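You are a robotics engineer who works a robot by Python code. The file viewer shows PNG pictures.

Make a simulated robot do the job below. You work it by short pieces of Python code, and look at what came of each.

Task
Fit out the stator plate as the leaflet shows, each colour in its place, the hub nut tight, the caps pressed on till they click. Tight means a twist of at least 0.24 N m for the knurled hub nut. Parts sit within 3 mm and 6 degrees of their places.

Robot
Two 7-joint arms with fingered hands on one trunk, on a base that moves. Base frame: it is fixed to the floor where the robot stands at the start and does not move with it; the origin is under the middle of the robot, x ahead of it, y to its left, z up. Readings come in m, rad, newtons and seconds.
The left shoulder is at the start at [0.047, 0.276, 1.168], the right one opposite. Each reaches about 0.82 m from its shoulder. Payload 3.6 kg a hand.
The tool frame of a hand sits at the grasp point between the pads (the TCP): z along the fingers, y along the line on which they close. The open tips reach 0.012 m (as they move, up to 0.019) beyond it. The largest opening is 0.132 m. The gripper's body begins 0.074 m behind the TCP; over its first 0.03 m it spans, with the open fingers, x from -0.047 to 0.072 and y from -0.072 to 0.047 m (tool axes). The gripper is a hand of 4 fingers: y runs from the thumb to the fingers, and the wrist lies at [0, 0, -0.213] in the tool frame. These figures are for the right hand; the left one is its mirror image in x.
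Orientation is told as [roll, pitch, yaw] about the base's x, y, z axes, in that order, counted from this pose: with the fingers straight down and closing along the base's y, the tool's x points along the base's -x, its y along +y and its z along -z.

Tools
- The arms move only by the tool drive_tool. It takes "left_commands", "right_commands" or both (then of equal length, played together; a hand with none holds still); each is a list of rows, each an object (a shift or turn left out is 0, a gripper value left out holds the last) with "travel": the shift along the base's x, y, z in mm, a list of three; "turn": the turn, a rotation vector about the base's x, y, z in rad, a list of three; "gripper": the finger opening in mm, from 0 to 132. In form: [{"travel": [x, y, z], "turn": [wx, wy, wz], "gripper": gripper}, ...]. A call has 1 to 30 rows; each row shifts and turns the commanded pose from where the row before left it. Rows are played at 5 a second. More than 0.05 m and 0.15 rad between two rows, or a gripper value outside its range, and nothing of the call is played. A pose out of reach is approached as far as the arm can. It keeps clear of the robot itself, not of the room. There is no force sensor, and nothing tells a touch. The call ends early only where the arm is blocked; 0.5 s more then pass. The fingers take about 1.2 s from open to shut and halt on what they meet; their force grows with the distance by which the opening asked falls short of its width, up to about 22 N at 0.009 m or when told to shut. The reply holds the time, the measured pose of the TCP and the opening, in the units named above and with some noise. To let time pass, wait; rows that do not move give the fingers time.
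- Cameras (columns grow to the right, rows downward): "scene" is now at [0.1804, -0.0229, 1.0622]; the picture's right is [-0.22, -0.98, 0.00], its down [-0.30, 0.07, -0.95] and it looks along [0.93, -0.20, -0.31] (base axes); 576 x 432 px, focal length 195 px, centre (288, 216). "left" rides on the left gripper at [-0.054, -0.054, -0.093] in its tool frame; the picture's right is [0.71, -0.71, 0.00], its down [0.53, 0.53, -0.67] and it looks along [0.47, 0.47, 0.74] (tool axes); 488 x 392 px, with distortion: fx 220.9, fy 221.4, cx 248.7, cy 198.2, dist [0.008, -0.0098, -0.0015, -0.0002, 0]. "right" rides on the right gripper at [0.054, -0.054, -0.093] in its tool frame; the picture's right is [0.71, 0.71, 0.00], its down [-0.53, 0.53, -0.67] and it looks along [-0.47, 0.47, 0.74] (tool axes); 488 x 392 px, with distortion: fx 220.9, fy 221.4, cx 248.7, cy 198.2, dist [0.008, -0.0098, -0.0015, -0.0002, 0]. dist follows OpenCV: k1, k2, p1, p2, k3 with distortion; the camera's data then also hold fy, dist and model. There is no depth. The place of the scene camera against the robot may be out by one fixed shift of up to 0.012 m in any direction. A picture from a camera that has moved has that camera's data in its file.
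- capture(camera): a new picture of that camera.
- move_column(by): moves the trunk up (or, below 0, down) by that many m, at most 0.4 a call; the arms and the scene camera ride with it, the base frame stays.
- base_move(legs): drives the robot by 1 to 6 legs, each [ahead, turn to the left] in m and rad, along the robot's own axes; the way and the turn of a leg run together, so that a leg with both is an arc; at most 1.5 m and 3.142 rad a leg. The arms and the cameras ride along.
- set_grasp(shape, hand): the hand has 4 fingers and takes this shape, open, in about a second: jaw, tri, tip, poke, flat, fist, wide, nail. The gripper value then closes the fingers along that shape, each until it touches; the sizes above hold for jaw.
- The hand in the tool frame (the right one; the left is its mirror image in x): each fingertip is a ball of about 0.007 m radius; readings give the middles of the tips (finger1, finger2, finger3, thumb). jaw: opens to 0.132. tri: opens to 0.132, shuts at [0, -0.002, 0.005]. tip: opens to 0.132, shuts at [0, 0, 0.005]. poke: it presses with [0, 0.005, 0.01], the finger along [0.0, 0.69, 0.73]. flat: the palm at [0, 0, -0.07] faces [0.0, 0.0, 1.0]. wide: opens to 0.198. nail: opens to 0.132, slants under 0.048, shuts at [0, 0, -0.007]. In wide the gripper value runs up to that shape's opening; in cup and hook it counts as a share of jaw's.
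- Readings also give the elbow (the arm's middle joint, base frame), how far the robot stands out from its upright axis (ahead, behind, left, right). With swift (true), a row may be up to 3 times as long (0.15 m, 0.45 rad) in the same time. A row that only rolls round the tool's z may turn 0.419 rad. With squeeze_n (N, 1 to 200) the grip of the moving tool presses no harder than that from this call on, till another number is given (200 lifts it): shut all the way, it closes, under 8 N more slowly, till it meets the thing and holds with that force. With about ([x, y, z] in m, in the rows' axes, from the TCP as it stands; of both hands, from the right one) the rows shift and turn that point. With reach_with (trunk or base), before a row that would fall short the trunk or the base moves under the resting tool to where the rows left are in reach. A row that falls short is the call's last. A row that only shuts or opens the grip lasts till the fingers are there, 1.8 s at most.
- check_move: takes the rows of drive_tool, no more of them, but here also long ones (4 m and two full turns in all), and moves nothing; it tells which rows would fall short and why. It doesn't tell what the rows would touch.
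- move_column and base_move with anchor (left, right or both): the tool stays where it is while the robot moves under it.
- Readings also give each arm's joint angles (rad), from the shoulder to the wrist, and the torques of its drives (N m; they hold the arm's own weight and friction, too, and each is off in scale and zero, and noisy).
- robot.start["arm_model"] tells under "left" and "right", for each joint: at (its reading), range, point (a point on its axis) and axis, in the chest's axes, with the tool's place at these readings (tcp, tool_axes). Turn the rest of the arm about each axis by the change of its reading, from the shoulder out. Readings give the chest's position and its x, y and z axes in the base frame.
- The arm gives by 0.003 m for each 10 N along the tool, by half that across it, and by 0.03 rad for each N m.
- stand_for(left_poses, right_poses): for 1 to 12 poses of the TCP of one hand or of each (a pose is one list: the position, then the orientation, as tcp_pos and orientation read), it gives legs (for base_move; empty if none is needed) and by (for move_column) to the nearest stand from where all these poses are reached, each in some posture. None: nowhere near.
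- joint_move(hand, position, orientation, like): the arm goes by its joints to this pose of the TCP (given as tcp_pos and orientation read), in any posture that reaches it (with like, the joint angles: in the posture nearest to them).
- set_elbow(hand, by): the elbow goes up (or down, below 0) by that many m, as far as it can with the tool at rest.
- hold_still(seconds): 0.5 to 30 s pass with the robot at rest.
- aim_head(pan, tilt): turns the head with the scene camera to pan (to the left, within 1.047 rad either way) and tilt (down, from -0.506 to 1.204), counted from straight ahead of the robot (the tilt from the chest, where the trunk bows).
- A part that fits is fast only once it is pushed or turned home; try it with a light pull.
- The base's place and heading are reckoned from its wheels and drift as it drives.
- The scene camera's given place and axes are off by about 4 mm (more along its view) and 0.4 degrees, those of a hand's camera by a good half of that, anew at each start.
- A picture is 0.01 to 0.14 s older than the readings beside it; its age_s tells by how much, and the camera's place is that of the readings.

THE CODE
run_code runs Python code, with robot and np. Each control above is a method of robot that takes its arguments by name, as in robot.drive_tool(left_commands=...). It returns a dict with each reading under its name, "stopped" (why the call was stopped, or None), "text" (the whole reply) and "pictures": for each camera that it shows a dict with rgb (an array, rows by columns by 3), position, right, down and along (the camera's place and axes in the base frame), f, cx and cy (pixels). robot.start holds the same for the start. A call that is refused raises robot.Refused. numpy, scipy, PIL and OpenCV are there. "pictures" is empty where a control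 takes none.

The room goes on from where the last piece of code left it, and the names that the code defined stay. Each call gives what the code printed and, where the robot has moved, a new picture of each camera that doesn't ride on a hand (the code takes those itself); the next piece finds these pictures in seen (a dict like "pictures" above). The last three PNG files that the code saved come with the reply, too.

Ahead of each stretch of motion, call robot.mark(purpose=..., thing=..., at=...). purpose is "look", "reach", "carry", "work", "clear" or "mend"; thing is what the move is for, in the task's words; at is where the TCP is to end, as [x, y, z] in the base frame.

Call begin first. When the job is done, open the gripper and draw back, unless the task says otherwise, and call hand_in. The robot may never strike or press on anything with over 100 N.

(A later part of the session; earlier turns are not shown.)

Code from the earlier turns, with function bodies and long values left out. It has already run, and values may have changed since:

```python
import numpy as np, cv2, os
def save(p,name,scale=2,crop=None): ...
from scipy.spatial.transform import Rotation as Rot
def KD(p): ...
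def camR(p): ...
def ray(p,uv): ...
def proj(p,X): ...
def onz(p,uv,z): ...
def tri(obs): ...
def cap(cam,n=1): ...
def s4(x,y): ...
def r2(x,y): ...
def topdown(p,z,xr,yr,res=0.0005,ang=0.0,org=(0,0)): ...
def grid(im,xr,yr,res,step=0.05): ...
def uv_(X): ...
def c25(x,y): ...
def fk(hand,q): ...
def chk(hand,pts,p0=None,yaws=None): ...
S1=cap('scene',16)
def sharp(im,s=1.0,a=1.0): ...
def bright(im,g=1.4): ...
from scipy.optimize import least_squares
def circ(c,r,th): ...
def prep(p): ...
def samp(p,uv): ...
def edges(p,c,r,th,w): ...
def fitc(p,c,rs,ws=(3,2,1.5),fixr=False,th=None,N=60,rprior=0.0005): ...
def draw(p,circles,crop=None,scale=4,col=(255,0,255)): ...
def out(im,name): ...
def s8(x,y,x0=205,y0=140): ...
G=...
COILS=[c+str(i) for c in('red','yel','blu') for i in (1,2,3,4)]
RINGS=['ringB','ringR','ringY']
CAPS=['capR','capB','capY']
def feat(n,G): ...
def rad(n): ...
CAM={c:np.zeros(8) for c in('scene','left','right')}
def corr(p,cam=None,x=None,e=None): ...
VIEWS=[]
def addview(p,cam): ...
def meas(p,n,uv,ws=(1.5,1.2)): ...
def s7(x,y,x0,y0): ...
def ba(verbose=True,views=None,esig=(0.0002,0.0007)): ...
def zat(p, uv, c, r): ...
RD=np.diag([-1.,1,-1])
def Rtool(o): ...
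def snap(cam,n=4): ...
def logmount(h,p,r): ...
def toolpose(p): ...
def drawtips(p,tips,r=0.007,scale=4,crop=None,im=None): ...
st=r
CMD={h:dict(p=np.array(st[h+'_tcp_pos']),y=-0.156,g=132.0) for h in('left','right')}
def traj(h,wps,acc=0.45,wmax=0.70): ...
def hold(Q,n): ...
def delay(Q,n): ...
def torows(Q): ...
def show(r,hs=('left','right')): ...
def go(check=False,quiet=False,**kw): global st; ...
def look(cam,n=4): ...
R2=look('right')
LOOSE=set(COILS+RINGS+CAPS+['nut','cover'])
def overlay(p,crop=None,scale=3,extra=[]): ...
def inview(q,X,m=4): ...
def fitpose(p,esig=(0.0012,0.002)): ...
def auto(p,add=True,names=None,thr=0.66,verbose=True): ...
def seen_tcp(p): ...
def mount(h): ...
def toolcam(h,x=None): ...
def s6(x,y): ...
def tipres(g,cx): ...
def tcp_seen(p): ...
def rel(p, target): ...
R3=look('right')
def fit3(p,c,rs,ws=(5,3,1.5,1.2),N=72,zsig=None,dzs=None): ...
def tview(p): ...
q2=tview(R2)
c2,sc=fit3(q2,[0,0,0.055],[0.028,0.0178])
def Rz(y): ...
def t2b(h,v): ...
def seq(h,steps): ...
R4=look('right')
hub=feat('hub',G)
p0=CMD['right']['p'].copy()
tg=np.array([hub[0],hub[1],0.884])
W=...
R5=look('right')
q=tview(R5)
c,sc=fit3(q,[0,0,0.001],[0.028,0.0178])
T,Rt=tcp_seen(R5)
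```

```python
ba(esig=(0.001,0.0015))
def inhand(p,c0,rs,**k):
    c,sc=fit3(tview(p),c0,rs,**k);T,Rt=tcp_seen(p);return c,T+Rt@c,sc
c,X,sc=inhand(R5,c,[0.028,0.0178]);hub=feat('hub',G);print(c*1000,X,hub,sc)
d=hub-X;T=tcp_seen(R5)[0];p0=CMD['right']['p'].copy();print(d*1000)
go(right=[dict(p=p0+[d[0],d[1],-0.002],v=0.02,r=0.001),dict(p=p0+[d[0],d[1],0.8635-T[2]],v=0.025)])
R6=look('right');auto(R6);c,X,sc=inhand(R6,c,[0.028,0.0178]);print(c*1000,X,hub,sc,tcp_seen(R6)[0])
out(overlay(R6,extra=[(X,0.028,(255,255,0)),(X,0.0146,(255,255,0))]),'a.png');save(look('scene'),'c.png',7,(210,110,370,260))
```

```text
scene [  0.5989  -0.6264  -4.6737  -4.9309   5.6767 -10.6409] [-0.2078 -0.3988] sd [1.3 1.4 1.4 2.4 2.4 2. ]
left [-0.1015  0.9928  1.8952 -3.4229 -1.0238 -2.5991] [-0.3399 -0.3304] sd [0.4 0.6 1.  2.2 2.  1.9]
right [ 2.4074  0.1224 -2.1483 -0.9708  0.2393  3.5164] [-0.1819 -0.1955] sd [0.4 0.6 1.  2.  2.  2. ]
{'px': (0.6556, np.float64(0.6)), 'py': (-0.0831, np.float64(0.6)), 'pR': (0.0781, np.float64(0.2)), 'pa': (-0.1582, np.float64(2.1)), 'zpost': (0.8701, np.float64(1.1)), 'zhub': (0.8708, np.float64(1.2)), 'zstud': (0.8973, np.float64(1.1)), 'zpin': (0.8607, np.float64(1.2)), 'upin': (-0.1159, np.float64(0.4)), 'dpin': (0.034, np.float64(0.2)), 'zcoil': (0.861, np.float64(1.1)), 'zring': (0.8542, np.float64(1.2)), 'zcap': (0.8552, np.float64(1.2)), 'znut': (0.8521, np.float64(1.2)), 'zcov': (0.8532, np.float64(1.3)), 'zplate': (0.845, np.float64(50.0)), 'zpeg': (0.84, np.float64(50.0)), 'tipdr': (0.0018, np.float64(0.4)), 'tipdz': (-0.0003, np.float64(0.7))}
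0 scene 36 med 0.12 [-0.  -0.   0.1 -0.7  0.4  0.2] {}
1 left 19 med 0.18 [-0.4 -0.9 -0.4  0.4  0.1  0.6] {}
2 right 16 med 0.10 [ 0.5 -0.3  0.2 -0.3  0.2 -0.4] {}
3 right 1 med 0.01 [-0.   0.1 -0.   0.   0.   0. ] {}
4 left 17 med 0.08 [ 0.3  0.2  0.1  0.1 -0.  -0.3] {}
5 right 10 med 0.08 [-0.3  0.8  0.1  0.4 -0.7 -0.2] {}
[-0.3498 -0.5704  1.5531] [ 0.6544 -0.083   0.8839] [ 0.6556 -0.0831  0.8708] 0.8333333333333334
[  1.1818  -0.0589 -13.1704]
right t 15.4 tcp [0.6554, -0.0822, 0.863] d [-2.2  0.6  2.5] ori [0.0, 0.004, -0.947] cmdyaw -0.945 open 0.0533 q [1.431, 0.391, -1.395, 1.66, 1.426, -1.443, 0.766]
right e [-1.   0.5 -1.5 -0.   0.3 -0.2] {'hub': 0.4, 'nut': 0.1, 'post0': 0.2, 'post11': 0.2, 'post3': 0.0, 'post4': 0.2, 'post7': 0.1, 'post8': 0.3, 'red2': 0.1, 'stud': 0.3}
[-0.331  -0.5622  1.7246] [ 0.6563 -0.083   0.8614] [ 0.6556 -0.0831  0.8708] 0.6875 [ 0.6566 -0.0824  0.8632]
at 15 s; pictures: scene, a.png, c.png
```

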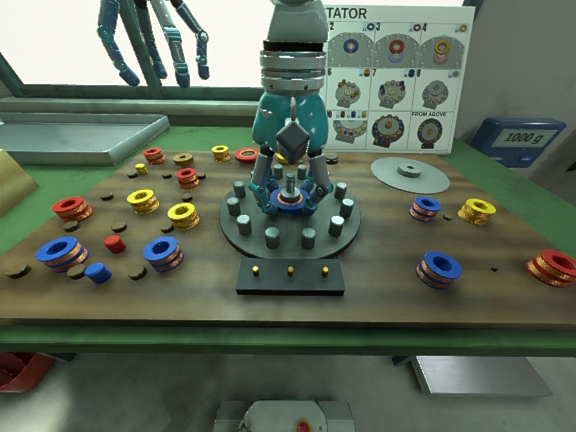

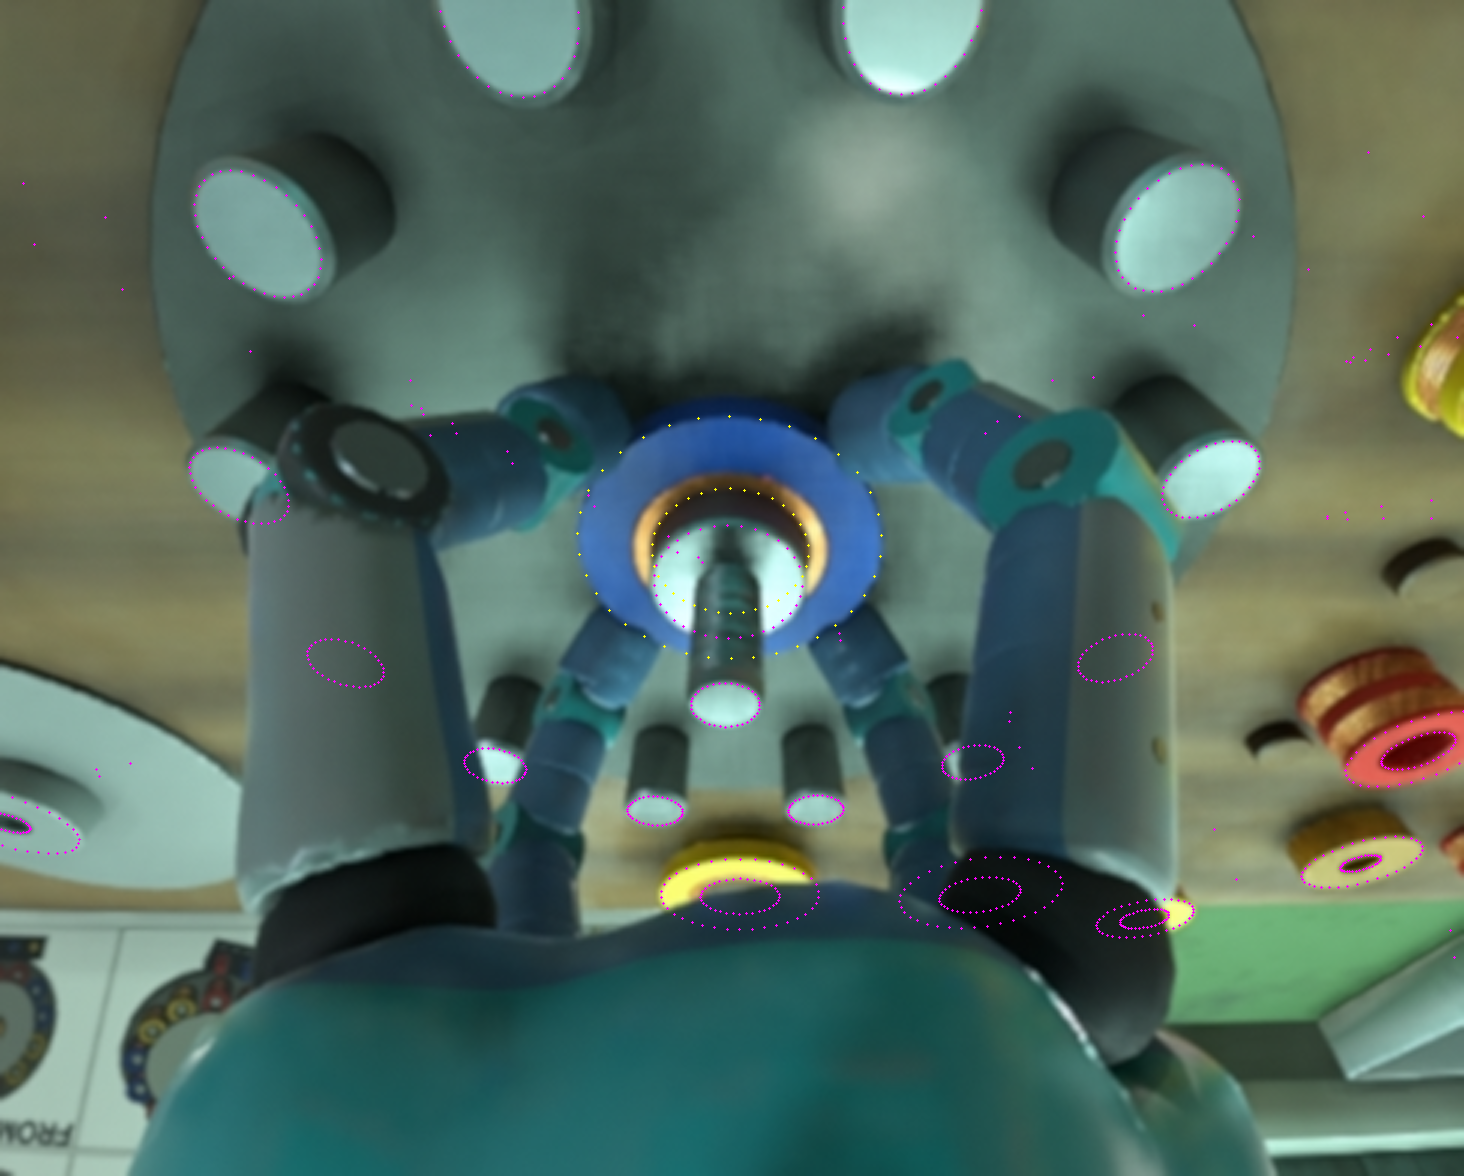

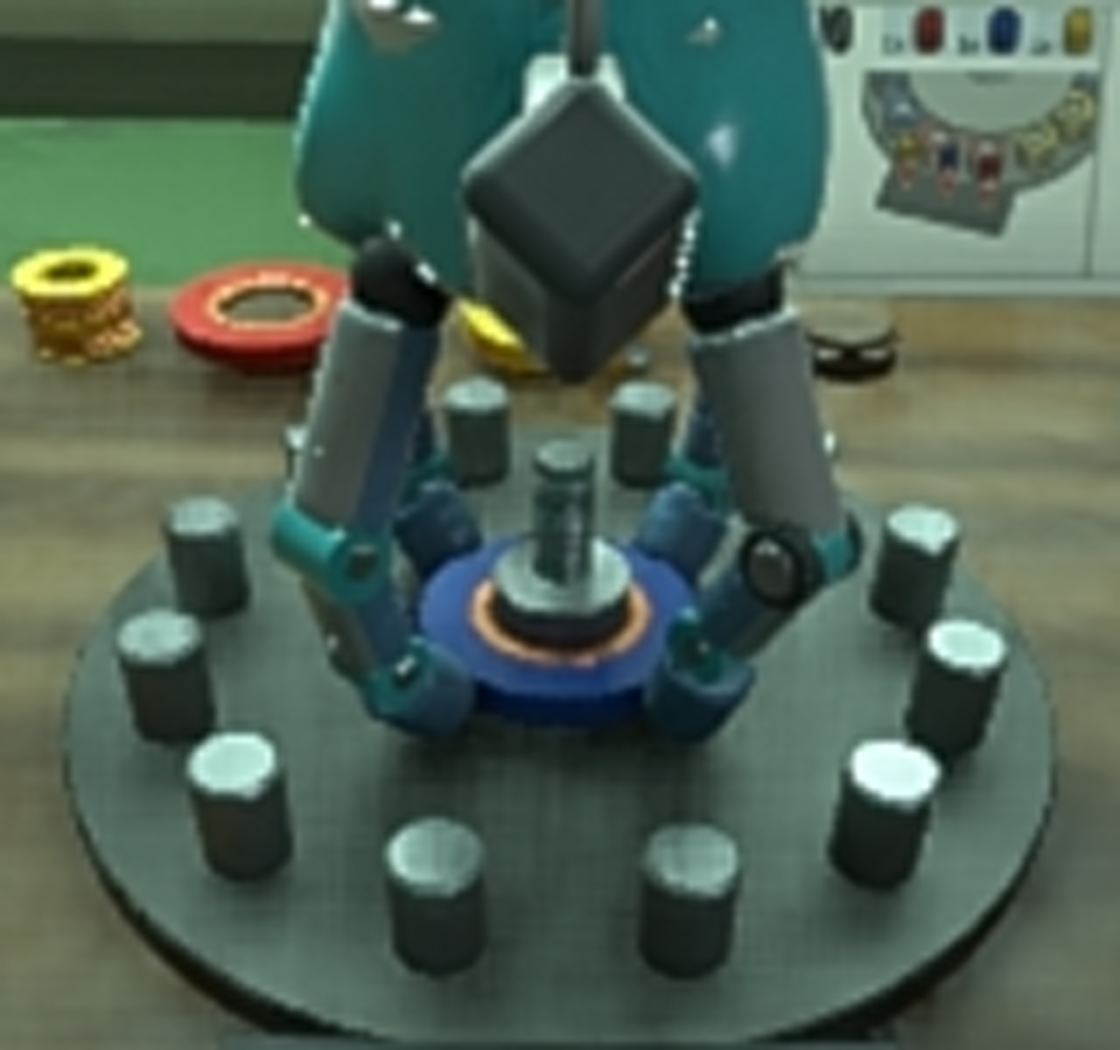

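```python
q=corr(S1,e=S1['e']);c,rs,sc=fitc(q,onz(q,s8(1640,935,360,145),G['zcoil']),[0.016,0.008]);print(c,rs,sc);G['red4x'],G['red4y']=c[:2];S1['obs']['red4']=proj(q,c)
BIAS={'right':np.array([-0.001,0.0,0.0025]),'left':np.array([0,-0.001,0.002])}
p0=CMD['right']['p'].copy();r4=feat('red4',G);rr=feat('ringR',G)
robot.mark(purpose='clear',thing='blue ring',at=list(tcp_seen(R6)[0]))
go(right=seq('right',[dict(g=58),dict(g=66)]))
WR=[dict(p=p0+[0,0,0.062],v=0.12,r=0.02,g=66),dict(p=[r4[0]+0.01,r4[1]+0.02,0.945],y=0.75,g=54,r=0.04),dict(p=[r4[0],r4[1],0.90]-BIAS['right'],y=0.888,g=52,v=0.12)]
WL=[dict(p=[rr[0],rr[1]+0.005,0.94],g=74,r=0.04,v=0.15),dict(p=[rr[0],rr[1],0.892]-BIAS['left'],g=72,v=0.1)]
QR=traj('right',WR);QL=delay(traj('left',WL),6)
r=go(check=True,right=QR,left=QL)
if r['text'].startswith('every row'):
    robot.mark(purpose='reach',thing='red ring and red coil',at=[rr[0],rr[1],0.892])
    go(right=QR,left=QL)
    L3=look('left');R7=look('right');auto(L3);auto(R7)
    out(overlay(L3),'a.png');out(overlay(R7),'b.png');save(look('scene'),'c.png',7,(210,110,370,260))
```

```text
[ 0.5082 -0.3412  0.861 ] [0.0163 0.0086] 0.5666666666666667
right t 16.7 tcp [0.6557, -0.0824, 0.8634] d [-1.9  0.4  2.9] ori [0.0, 0.004, -0.947] cmdyaw -0.945 open 0.0655 q [1.431, 0.391, -1.395, 1.66, 1.426, -1.443, 0.766]
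17 rows every row is in reach
left fingertips at the last pose, as now bent (base frame): [[0.867, 0.002, 0.887], [0.801, 0.017, 0.887], [0.785, -0.049, 0.887], [0.852, -0.064, 0.887]]
right fingertips at the last pose, as now bent (base frame): [[0.483, -0.371, 0.894], [0.478, -0.316, 0.894], [0.533, -0.311, 0.894], [0.538, -0.366, 0.894]]
left t 20.5 tcp [0.8251, -0.0256, 0.8933] d [-2.3 -2.4  3.3] ori [0.003, -0.003, 0.557] cmdyaw 0.560 open 0.0723 q [1.48, 0.422, -1.344, 1.08, -1.6, 1.459, 0.086]
right t 20.5 tcp [0.5062, -0.3411, 0.8995] d [-3.   0.1  2. ] ori [0.002, 0.006, 0.886] cmdyaw 0.888 open 0.0516 q [1.152, 1.405, -1.295, 2.503, 1.415, -1.361, -1.248]
left e [ 1.6 -0.6 -0.5  1.2 -1.1 -0.4] {'capY': 0.1, 'post0': 0.2, 'post1': 0.2, 'post3': 0.1, 'ringR': 0.1, 'yel3': 0.1}
right e [-0.2 -0.8  0.4  0.2  1.9 -1.4] {'blu3': 0.1, 'nut': 0.0, 'pinR': 0.2, 'post11': 0.5, 'red4': 0.0, 'ringR': 0.1}
at 21 s; pictures: scene, a.png, b.png, c.png
```

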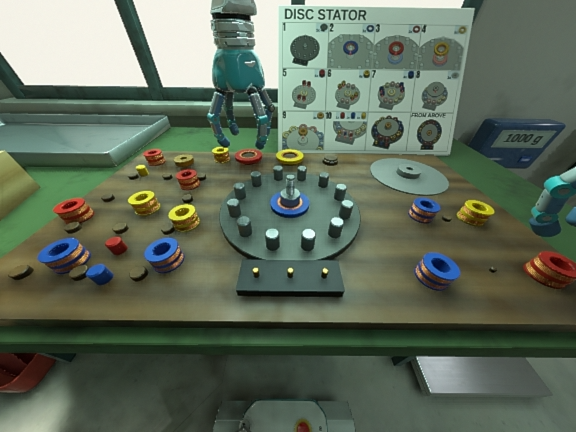

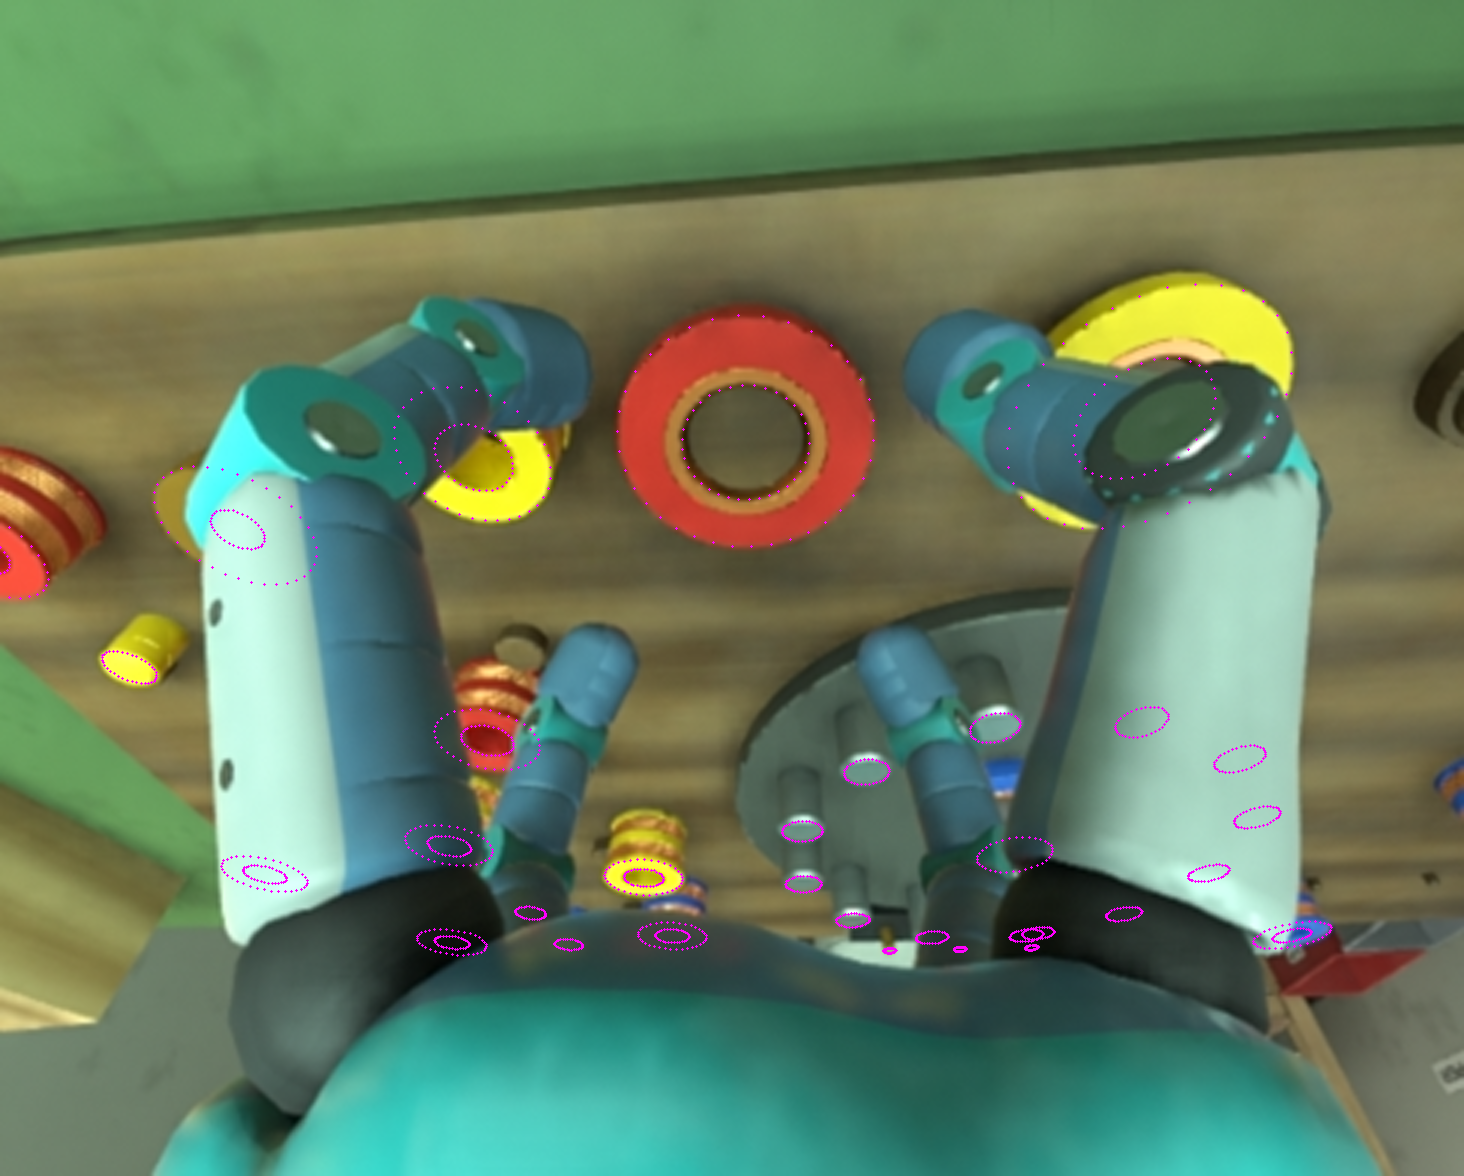

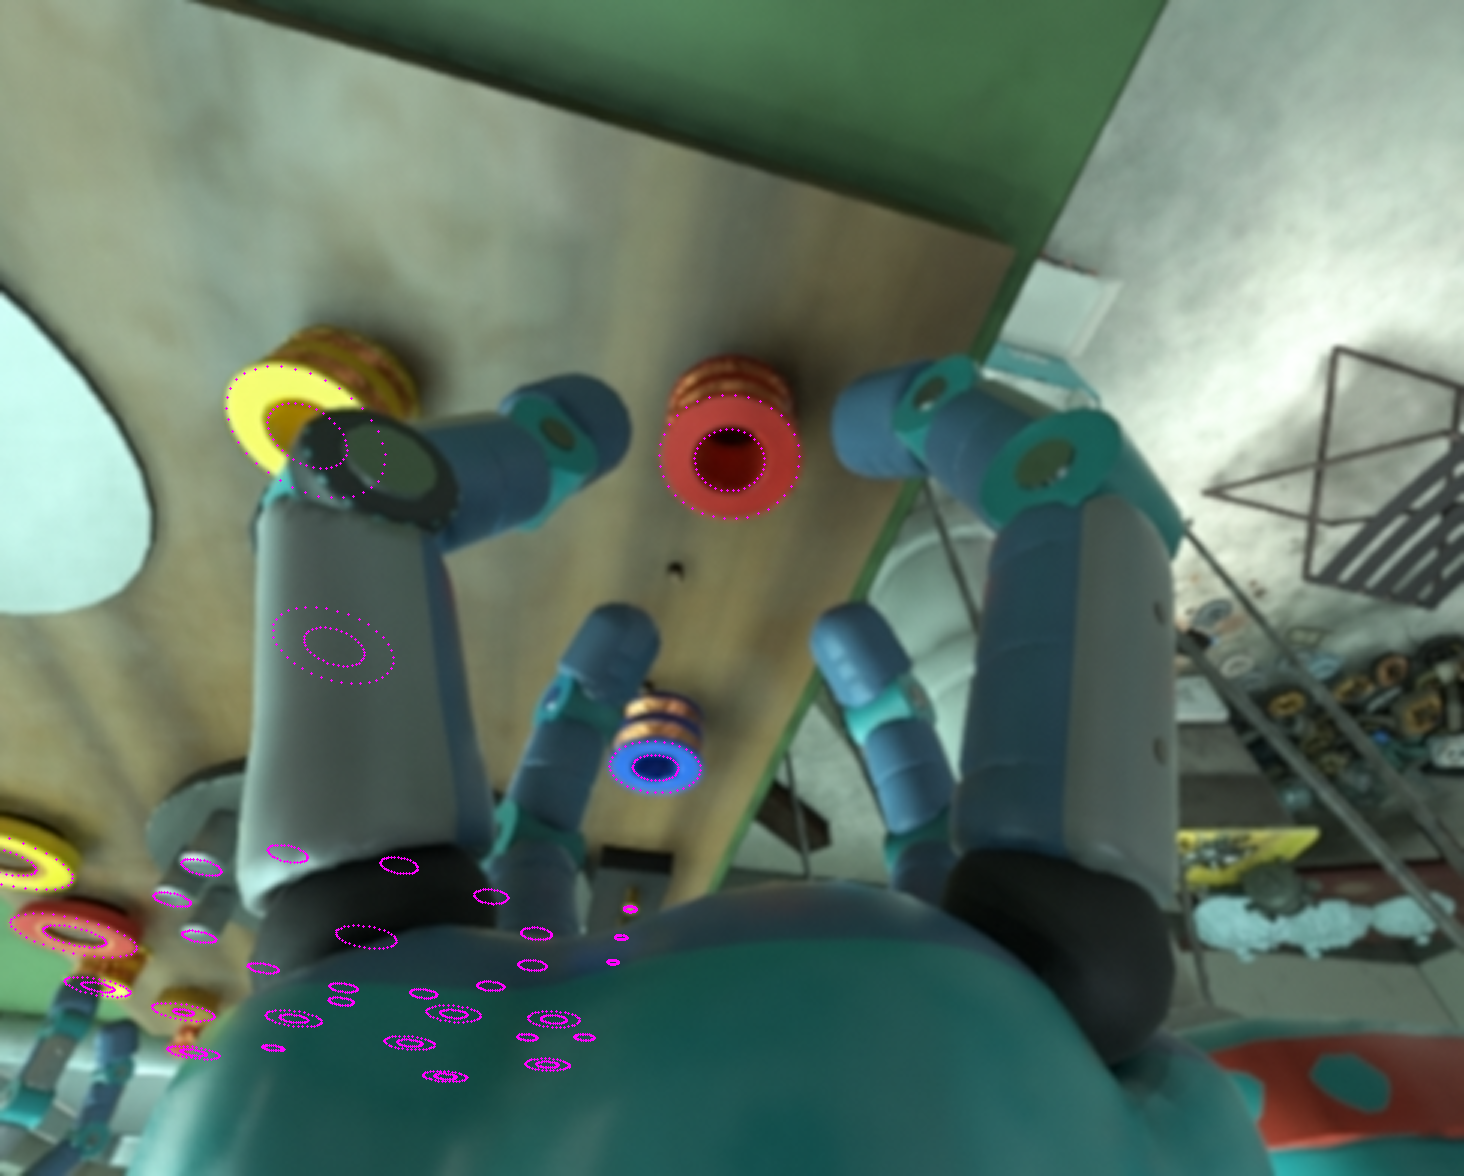

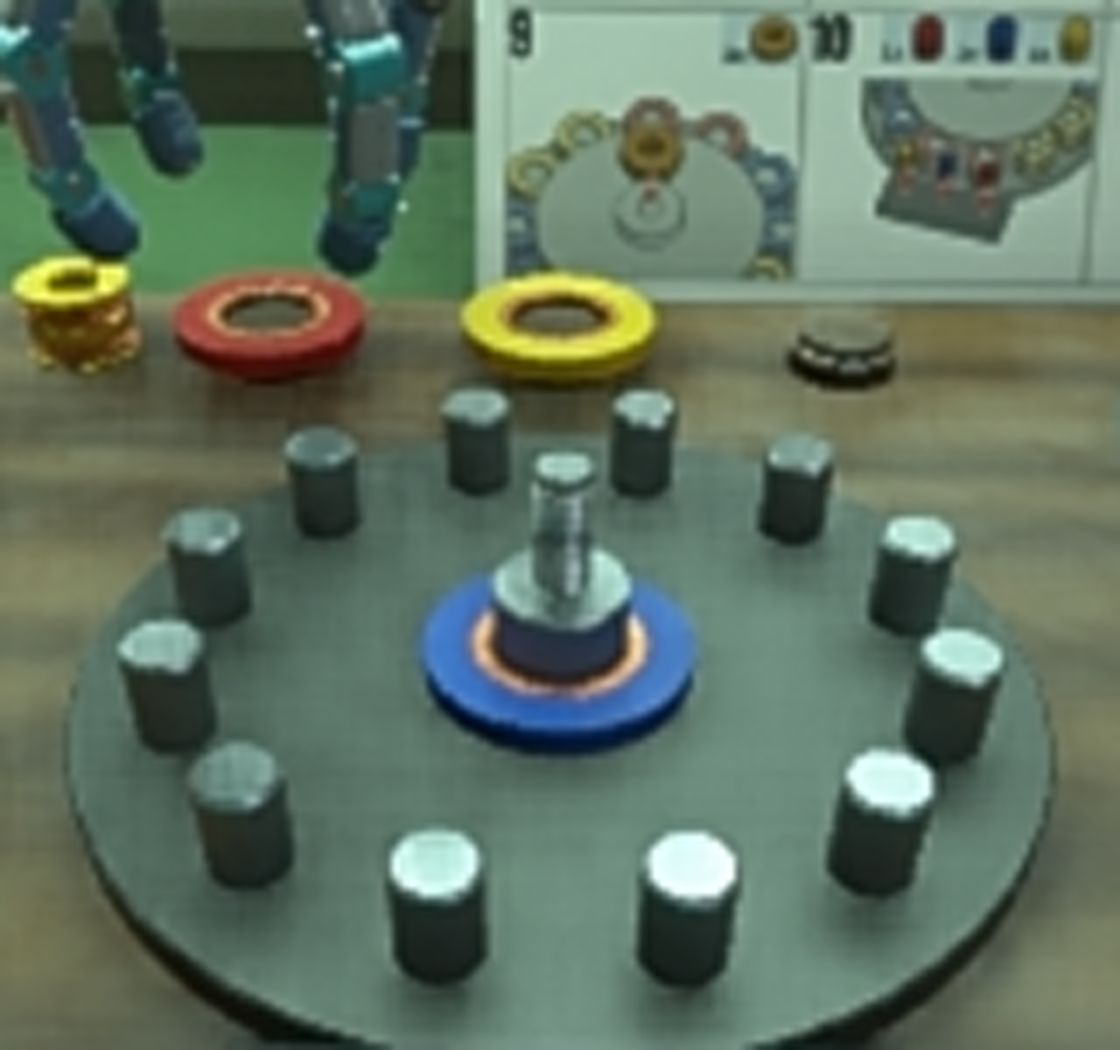

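```python
print(st['chest position'],seen['scene']['position'])
ba(esig=(0.001,0.0015),verbose=False);print(CAM)
RR=[0.028,0.0178]
def tool_of(p,X):
    T,Rt=tcp_seen(p);return Rt.T@(np.array(X)-T)
def pick(h,p,name,ztool,gopen,gclose,rs,v=0.08,zs=0.0006,dzs=None,**opt):
    X=feat(name,G);c0=tool_of(p,X);c,W,sc=inhand(p,c0,rs,zsig=zs,ws=(3,1.5,1.2),dzs=dzs)
    print(name,'model',c0*1000,'fit',c*1000,'score %.2f'%sc)
    assert sc>0.5 and np.linalg.norm(c-c0)<0.004
    tg=W+[0,0,ztool];pc=rel(p,tg)
    robot.mark(purpose='reach',thing=NAMES(name),at=[float(x) for x in tg])
    Q=traj(h,[dict(p=pc+[0,0,0.5*(CMD[h]['p'][2]-pc[2])],v=v,r=0.01),dict(p=pc,g=gopen,v=v)])
    e=Q[-1].copy();rows=[]
    for g in gclose: e=e.copy();e[4]=g;rows.append(e)
    go(**{h:np.vstack([Q,rows])},**opt)
    p2=look(h);c,sc=fit3(tview(p2),[0,0,ztool],rs,dzs=dzs);print('in hand',c*1000,'score %.2f'%sc,st[h+'_fingertips'])
    LOOSE.discard(name);HELD[h]=c;return p2,c
HELD={}
def NAMES(n):
    col={'R':'red','B':'blue','Y':'yellow'}
    if n in RINGS: return col[n[-1]]+' ring'
    if n in CAPS: return col[n[-1]]+' cap'
    if n in COILS: return {'red':'red','yel':'yellow','blu':'blue'}[n[:3]]+' coil'
    return {'nut':'hub nut','cover':'cover disc'}[n]
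L4,c=pick('left',L3,'ringR',0.0005,68,[60,51],RR)
out(draw(tview(L4),[(c,0.028),(c+[0,0,0.007],0.028,(255,255,0)),(c,0.0145),(c,0.0178)],(130,80,370,270),5),'c.png')
```

```text
[0.2763, -0.0177, 1.1494] [ 0.4387 -0.044   1.0235]
{'scene': array([ 0.0006, -0.0011, -0.0047, -0.0047,  0.0056, -0.0108, -0.2607, -0.3748]), 'left': array([-0.    ,  0.001 ,  0.0016, -0.0034, -0.0016, -0.0029, -0.467 , -0.3118]), 'right': array([ 0.0024,  0.0001, -0.0024, -0.0019,  0.    ,  0.0041, -0.2606, -0.0083])}
ringR model [-0.8084 -0.2265 37.1127] fit [-0.5028  0.1376 37.4892] score 0.81
left t 22.8 tcp [0.826, -0.0222, 0.8554] d [-1.7  0.5  2.4] ori [0.003, -0.003, 0.557] cmdyaw 0.560 open 0.0533 q [1.426, 0.391, -1.372, 1.044, -1.634, 1.401, 0.07]
in hand [-0.3789 -1.1323 -1.025 ] score 0.71 [[-0.0312, -0.0004, 0.0052], [-0.0006, 0.0313, 0.0038], [0.0327, 0.0002, 0.0052], [0.0, -0.0335, 0.0054]]
at 23 s; pictures: scene, c.png
```

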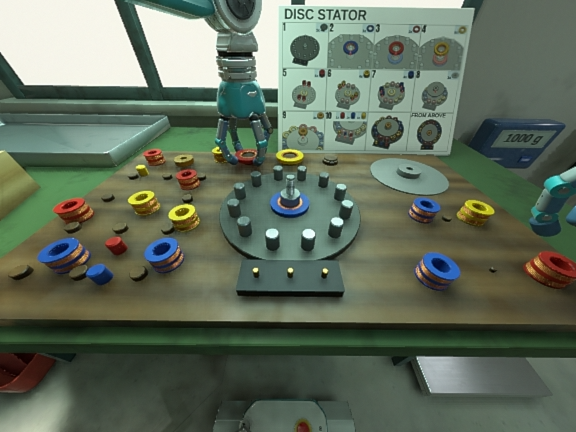

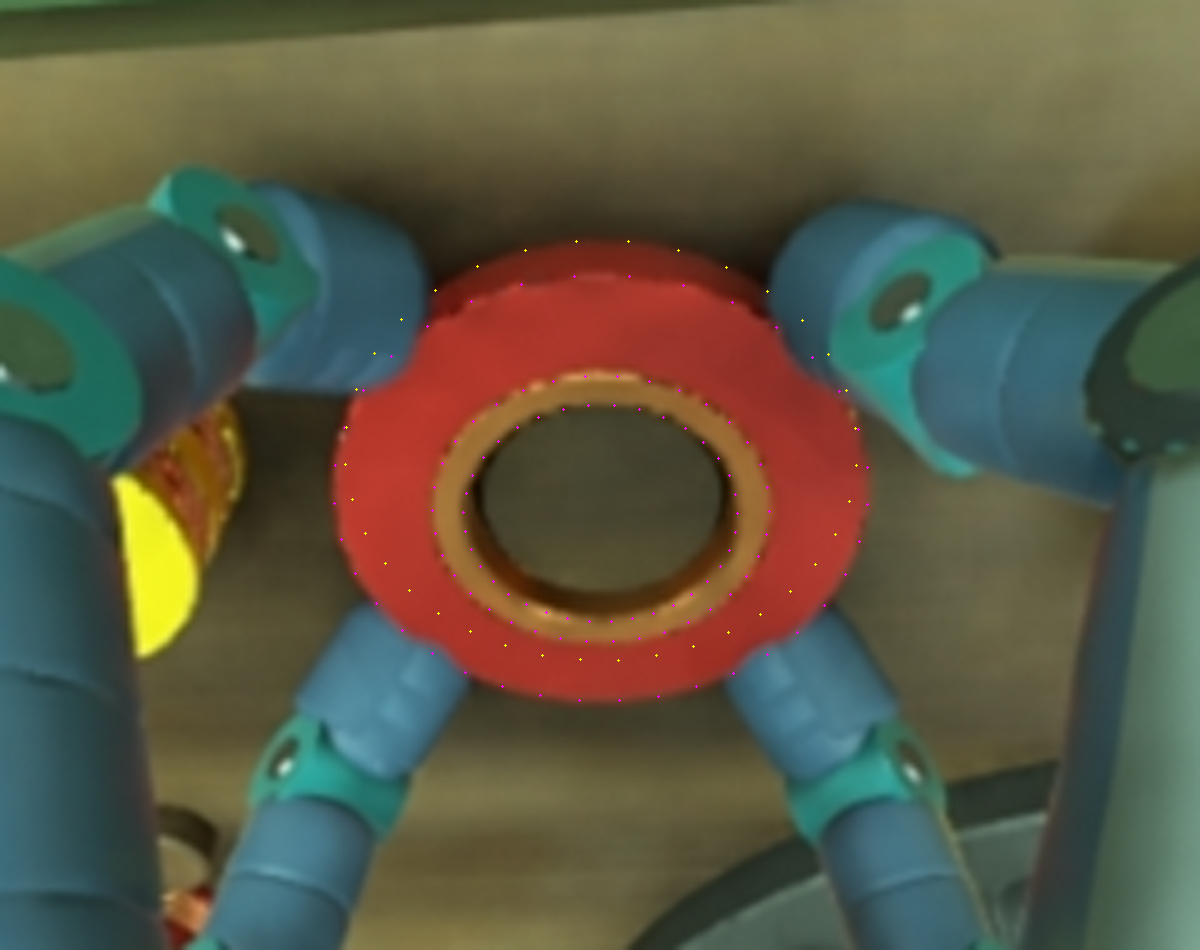

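```python
def carry(h,name,xy,zhover,zend,yaw=None,zsafe=0.93,lift=0.014,other=None,vdown=0.06,rdown=0.022,via=[]):
    p0=CMD[h]['p'].copy();yaw=CMD[h]['y'] if yaw is None else yaw
    off=Rz(yaw)@HELD[h];tg=np.array([xy[0]-off[0],xy[1]-off[1],zhover])-BIAS[h]
    d=tg[:2]-p0[:2];d/=np.linalg.norm(d);y0=CMD[h]['y']
    W=[dict(p=p0+[0,0,lift],v=0.06,r=0.004),dict(p=[p0[0]+0.008*d[0],p0[1]+0.008*d[1],zsafe],y=y0+0.1*(yaw-y0),v=0.15,r=0.03)]+via+[dict(p=[tg[0],tg[1],zsafe],y=yaw,r=rdown),dict(p=tg,v=vdown)]
    robot.mark(purpose='carry',thing=NAMES(name),at=[float(xy[0]),float(xy[1]),zend])
    kw={h:W}
    if other: kw.update(other)
    go(**kw)
def locate(h,rs,target,zs=None,dzs=None,names=None):
    p=look(h);auto(p,names=names);c,X,sc=inhand(p,HELD[h],rs,zsig=zs,dzs=dzs);T=tcp_seen(p)[0]
    print('in hand',np.round(c*1000,2),'was',np.round(HELD[h]*1000,2),'score %.2f'%sc,'| part top',X,'err mm',np.round((X-target)[:2]*1000,2),'tcp',T,'bias',np.round((T-CMD[h]['p'])*1000,1))
    return p,c,X,T
hub=feat('hub',G)
carry('left','ringR',hub,0.882,0.863)
L5,c,X,T=locate('left',RR,hub)
out(overlay(L5,extra=[(X,0.028,(255,255,0)),(X,0.0146,(255,255,0))]),'a.png')
```

```text
left t 25.6 tcp [0.6551, -0.0812, 0.8831] d [0.5 0.2 3.1] ori [0.003, -0.003, 0.557] cmdyaw 0.560 open 0.0543 q [1.48, 0.382, -1.395, 1.658, -1.672, 1.45, 0.707]
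left e [ 0.8 -1.3 -0.3  0.6  2.  -0.8] {'capB': 0.2, 'capR': 1.1, 'pinL': 0.2, 'pinM': 0.1, 'pinR': 0.2, 'post1': 0.2, 'post10': 0.1, 'post4': 0.8, 'post5': 0.1, 'post6': 0.3, 'post7': 0.1, 'post9': 0.1, 'stud': 0.3, 'yel3': 0.2}
in hand [-0.52 -1.32 -0.99] was [-0.38 -1.13 -1.03] score 0.69 | part top [ 0.6556 -0.0824  0.8835] err mm [0.06 0.73] tcp [ 0.6545 -0.0816  0.8825] bias [-0.2 -0.2  2.5]
at 26 s; pictures: scene, a.png
```

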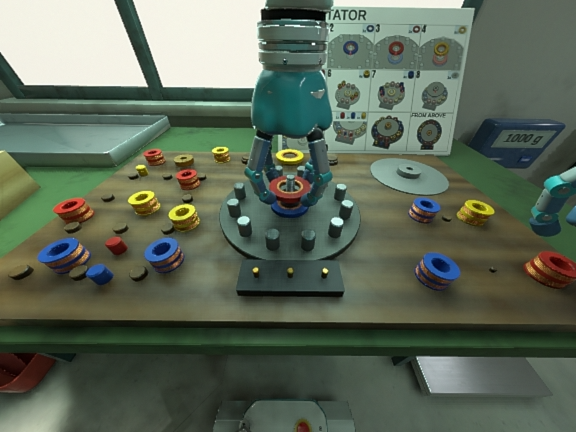

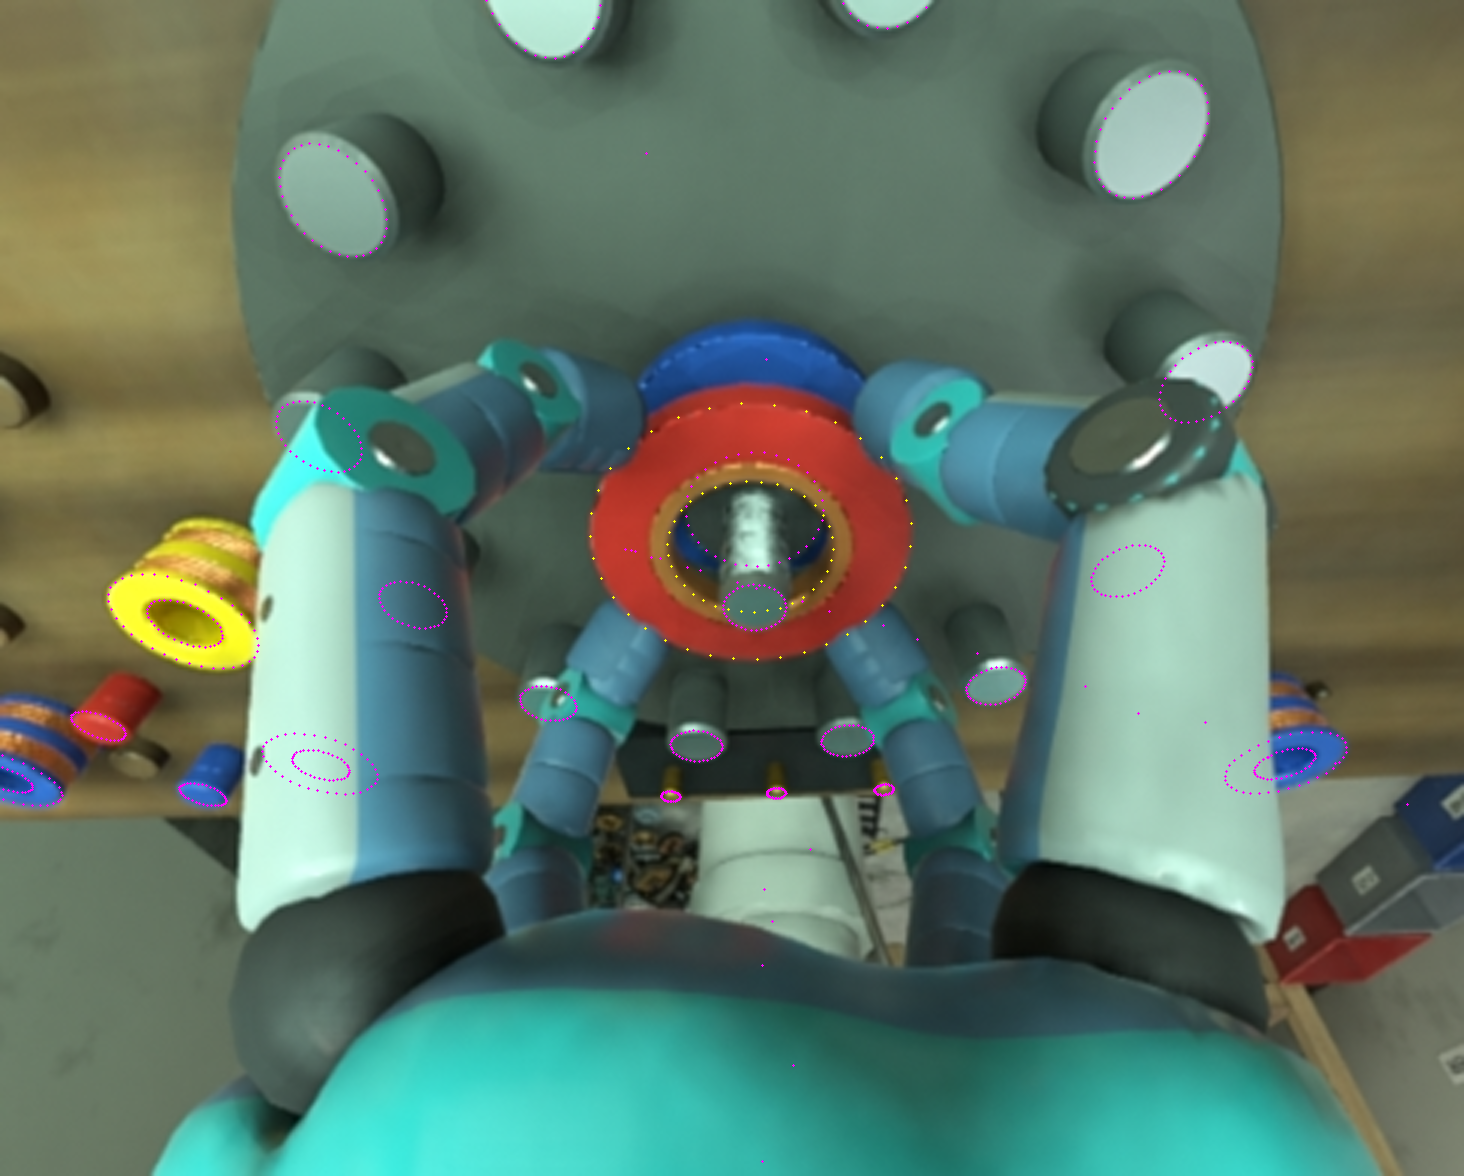

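```python
def lower(h,X,T,target,zend,v=0.025,drop=0.002):
    d=target-X;p0=CMD[h]['p'].copy()
    go(**{h:[dict(p=p0+[d[0],d[1],-drop],v=0.02,r=0.001),dict(p=p0+[d[0],d[1],zend-T[2]],v=v)]})
HELD['left']=c
lower('left',X,T,hub,0.8635)
L6,c,X,T=locate('left',RR,hub)
out(overlay(L6,extra=[(X,0.028,(255,255,0)),(X,0.0146,(255,255,0))]),'a.png')
```

```text
left t 26.6 tcp [0.6526, -0.0818, 0.8628] d [-2.   0.3  1.8] ori [0.003, -0.002, 0.558] cmdyaw 0.560 open 0.0543 q [1.454, 0.365, -1.421, 1.641, -1.703, 1.424, 0.707]
left e [-0.6  0.1 -0.9 -1.9  2.7 -1.4] {'blu3': 0.3, 'capR': 1.3, 'pinM': 0.2, 'post1': 0.2, 'post10': 0.1, 'post5': 0.2, 'post6': 0.2, 'post9': 0.1, 'stud': 0.2}
in hand [-0.51 -1.22 -0.79] was [-0.52 -1.32 -0.99] score 0.58 | part top [ 0.655  -0.0833  0.864 ] err mm [-0.6  -0.15] tcp [ 0.6539 -0.0825  0.8632] bias [-0.7 -0.4  2.2]
at 27 s; pictures: scene, a.png
```

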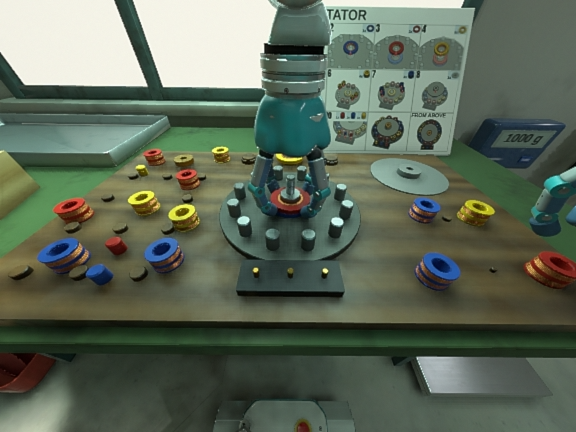

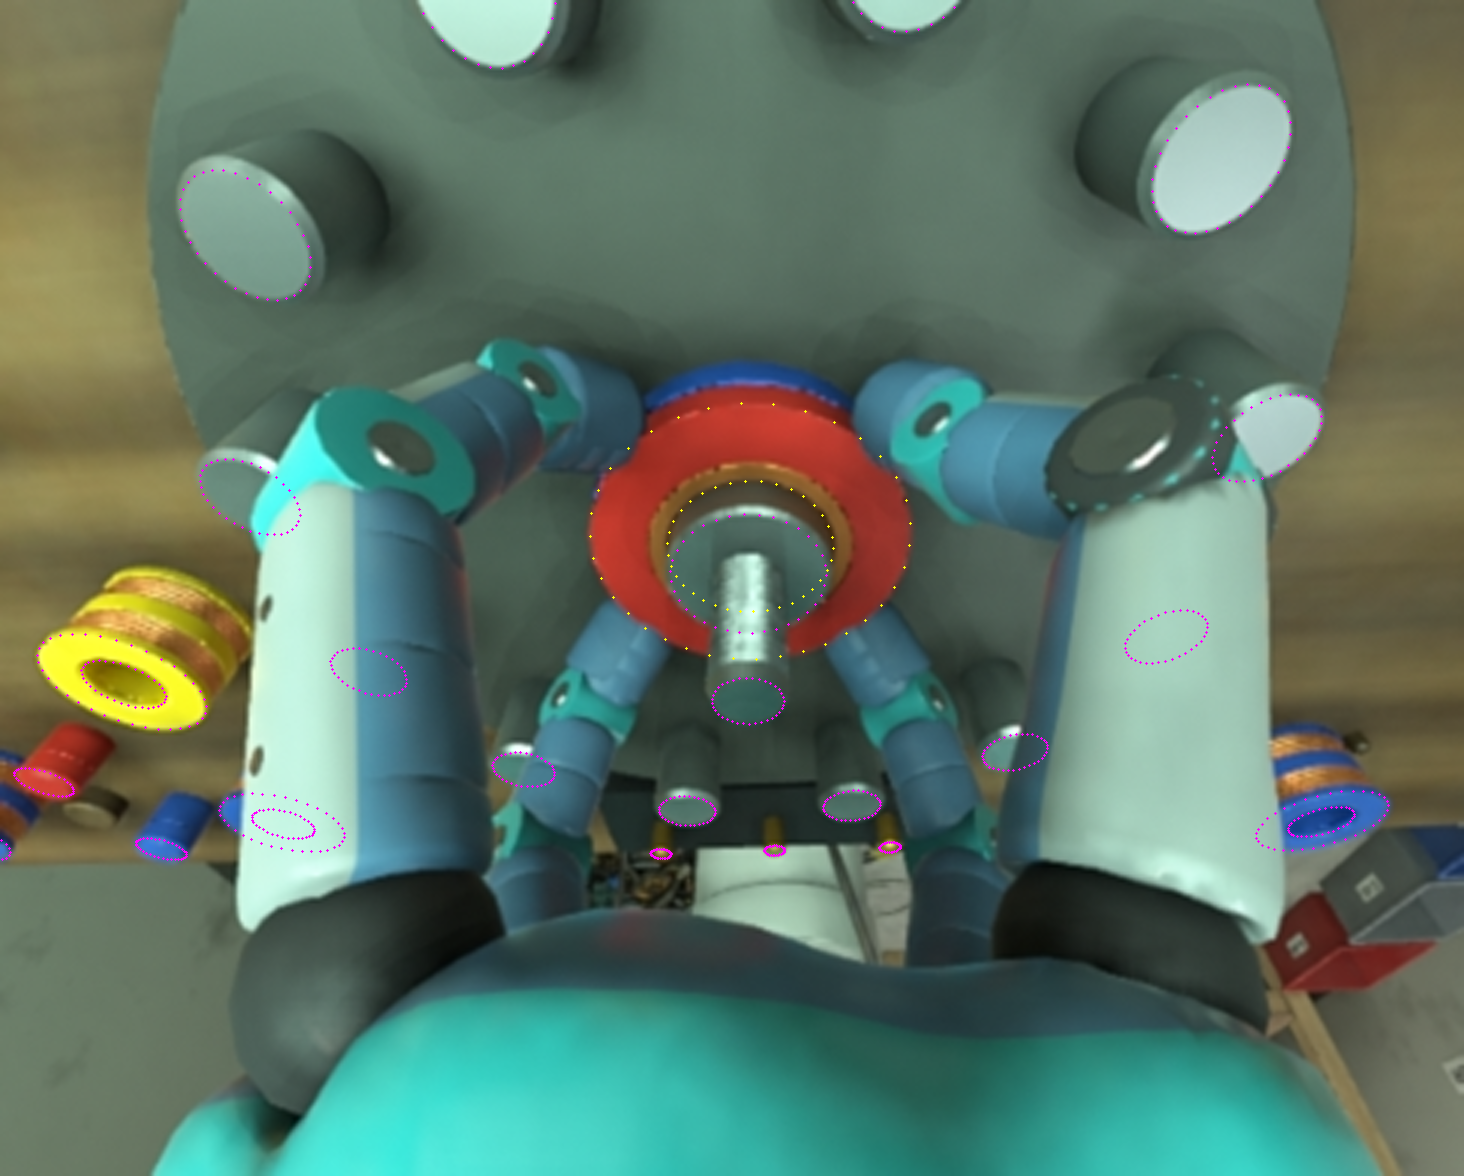

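```python
def release(h,name,gs):
    robot.mark(purpose='clear',thing=NAMES(name),at=[float(x) for x in CMD[h]['p']+BIAS[h]])
    go(quiet=True,**{h:seq(h,[dict(g=g) for g in gs])})
def hoverpath(h,X,z,yaw,g,zsafe=0.925,up=True,gup=None):
    p0=CMD[h]['p'];tg=np.array([X[0],X[1],z])-BIAS[h];W=[]
    if up: W=[dict(p=[p0[0],p0[1],zsafe],v=0.12,r=0.022,g=gup or CMD[h]['g'])]
    return W+[dict(p=[tg[0],tg[1],zsafe],y=yaw,g=g,r=0.035),dict(p=tg,v=0.08)]
BIAS['left']=np.array([-0.0007,-0.0005,0.0023])
ry=feat('ringY',G)
release('left','ringR',[58,66])
W=hoverpath('left',ry,0.892,0.56,72)
r=go(check=True,left=W+[dict(p=[ry[0],ry[1],0.853])])
assert r['text'].startswith('every row')
robot.mark(purpose='reach',thing='yellow ring',at=[ry[0],ry[1],0.892])
go(left=W)
L7=look('left');auto(L7)
out(overlay(L7),'a.png');save(look('scene'),'c.png',5,(180,0,420,260))
```

```text
11 rows every row is in reach
left fingertips at the last pose, as now bent (base frame): [[0.846, -0.088, 0.85], [0.792, -0.075, 0.85], [0.78, -0.129, 0.85], [0.833, -0.142, 0.85]]
left t 30.1 tcp [0.8147, -0.1087, 0.8915] d [ 0.4 -1.   1.8] ori [0.005, 0.0, 0.557] cmdyaw 0.560 open 0.0721 q [1.557, 0.127, -1.351, 0.724, -1.581, 1.459, 0.033]
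left e [ 0.8  0.8 -0.9 -3.   0.8 -0.3] {'pinR': 0.3, 'post0': 0.2, 'post1': 0.3, 'post11': 0.2, 'post8': 1.6, 'red3': 0.1, 'red4': 0.1, 'ringY': 0.2, 'yel1': 0.1}
at 30 s; pictures: scene, a.png, c.png
```

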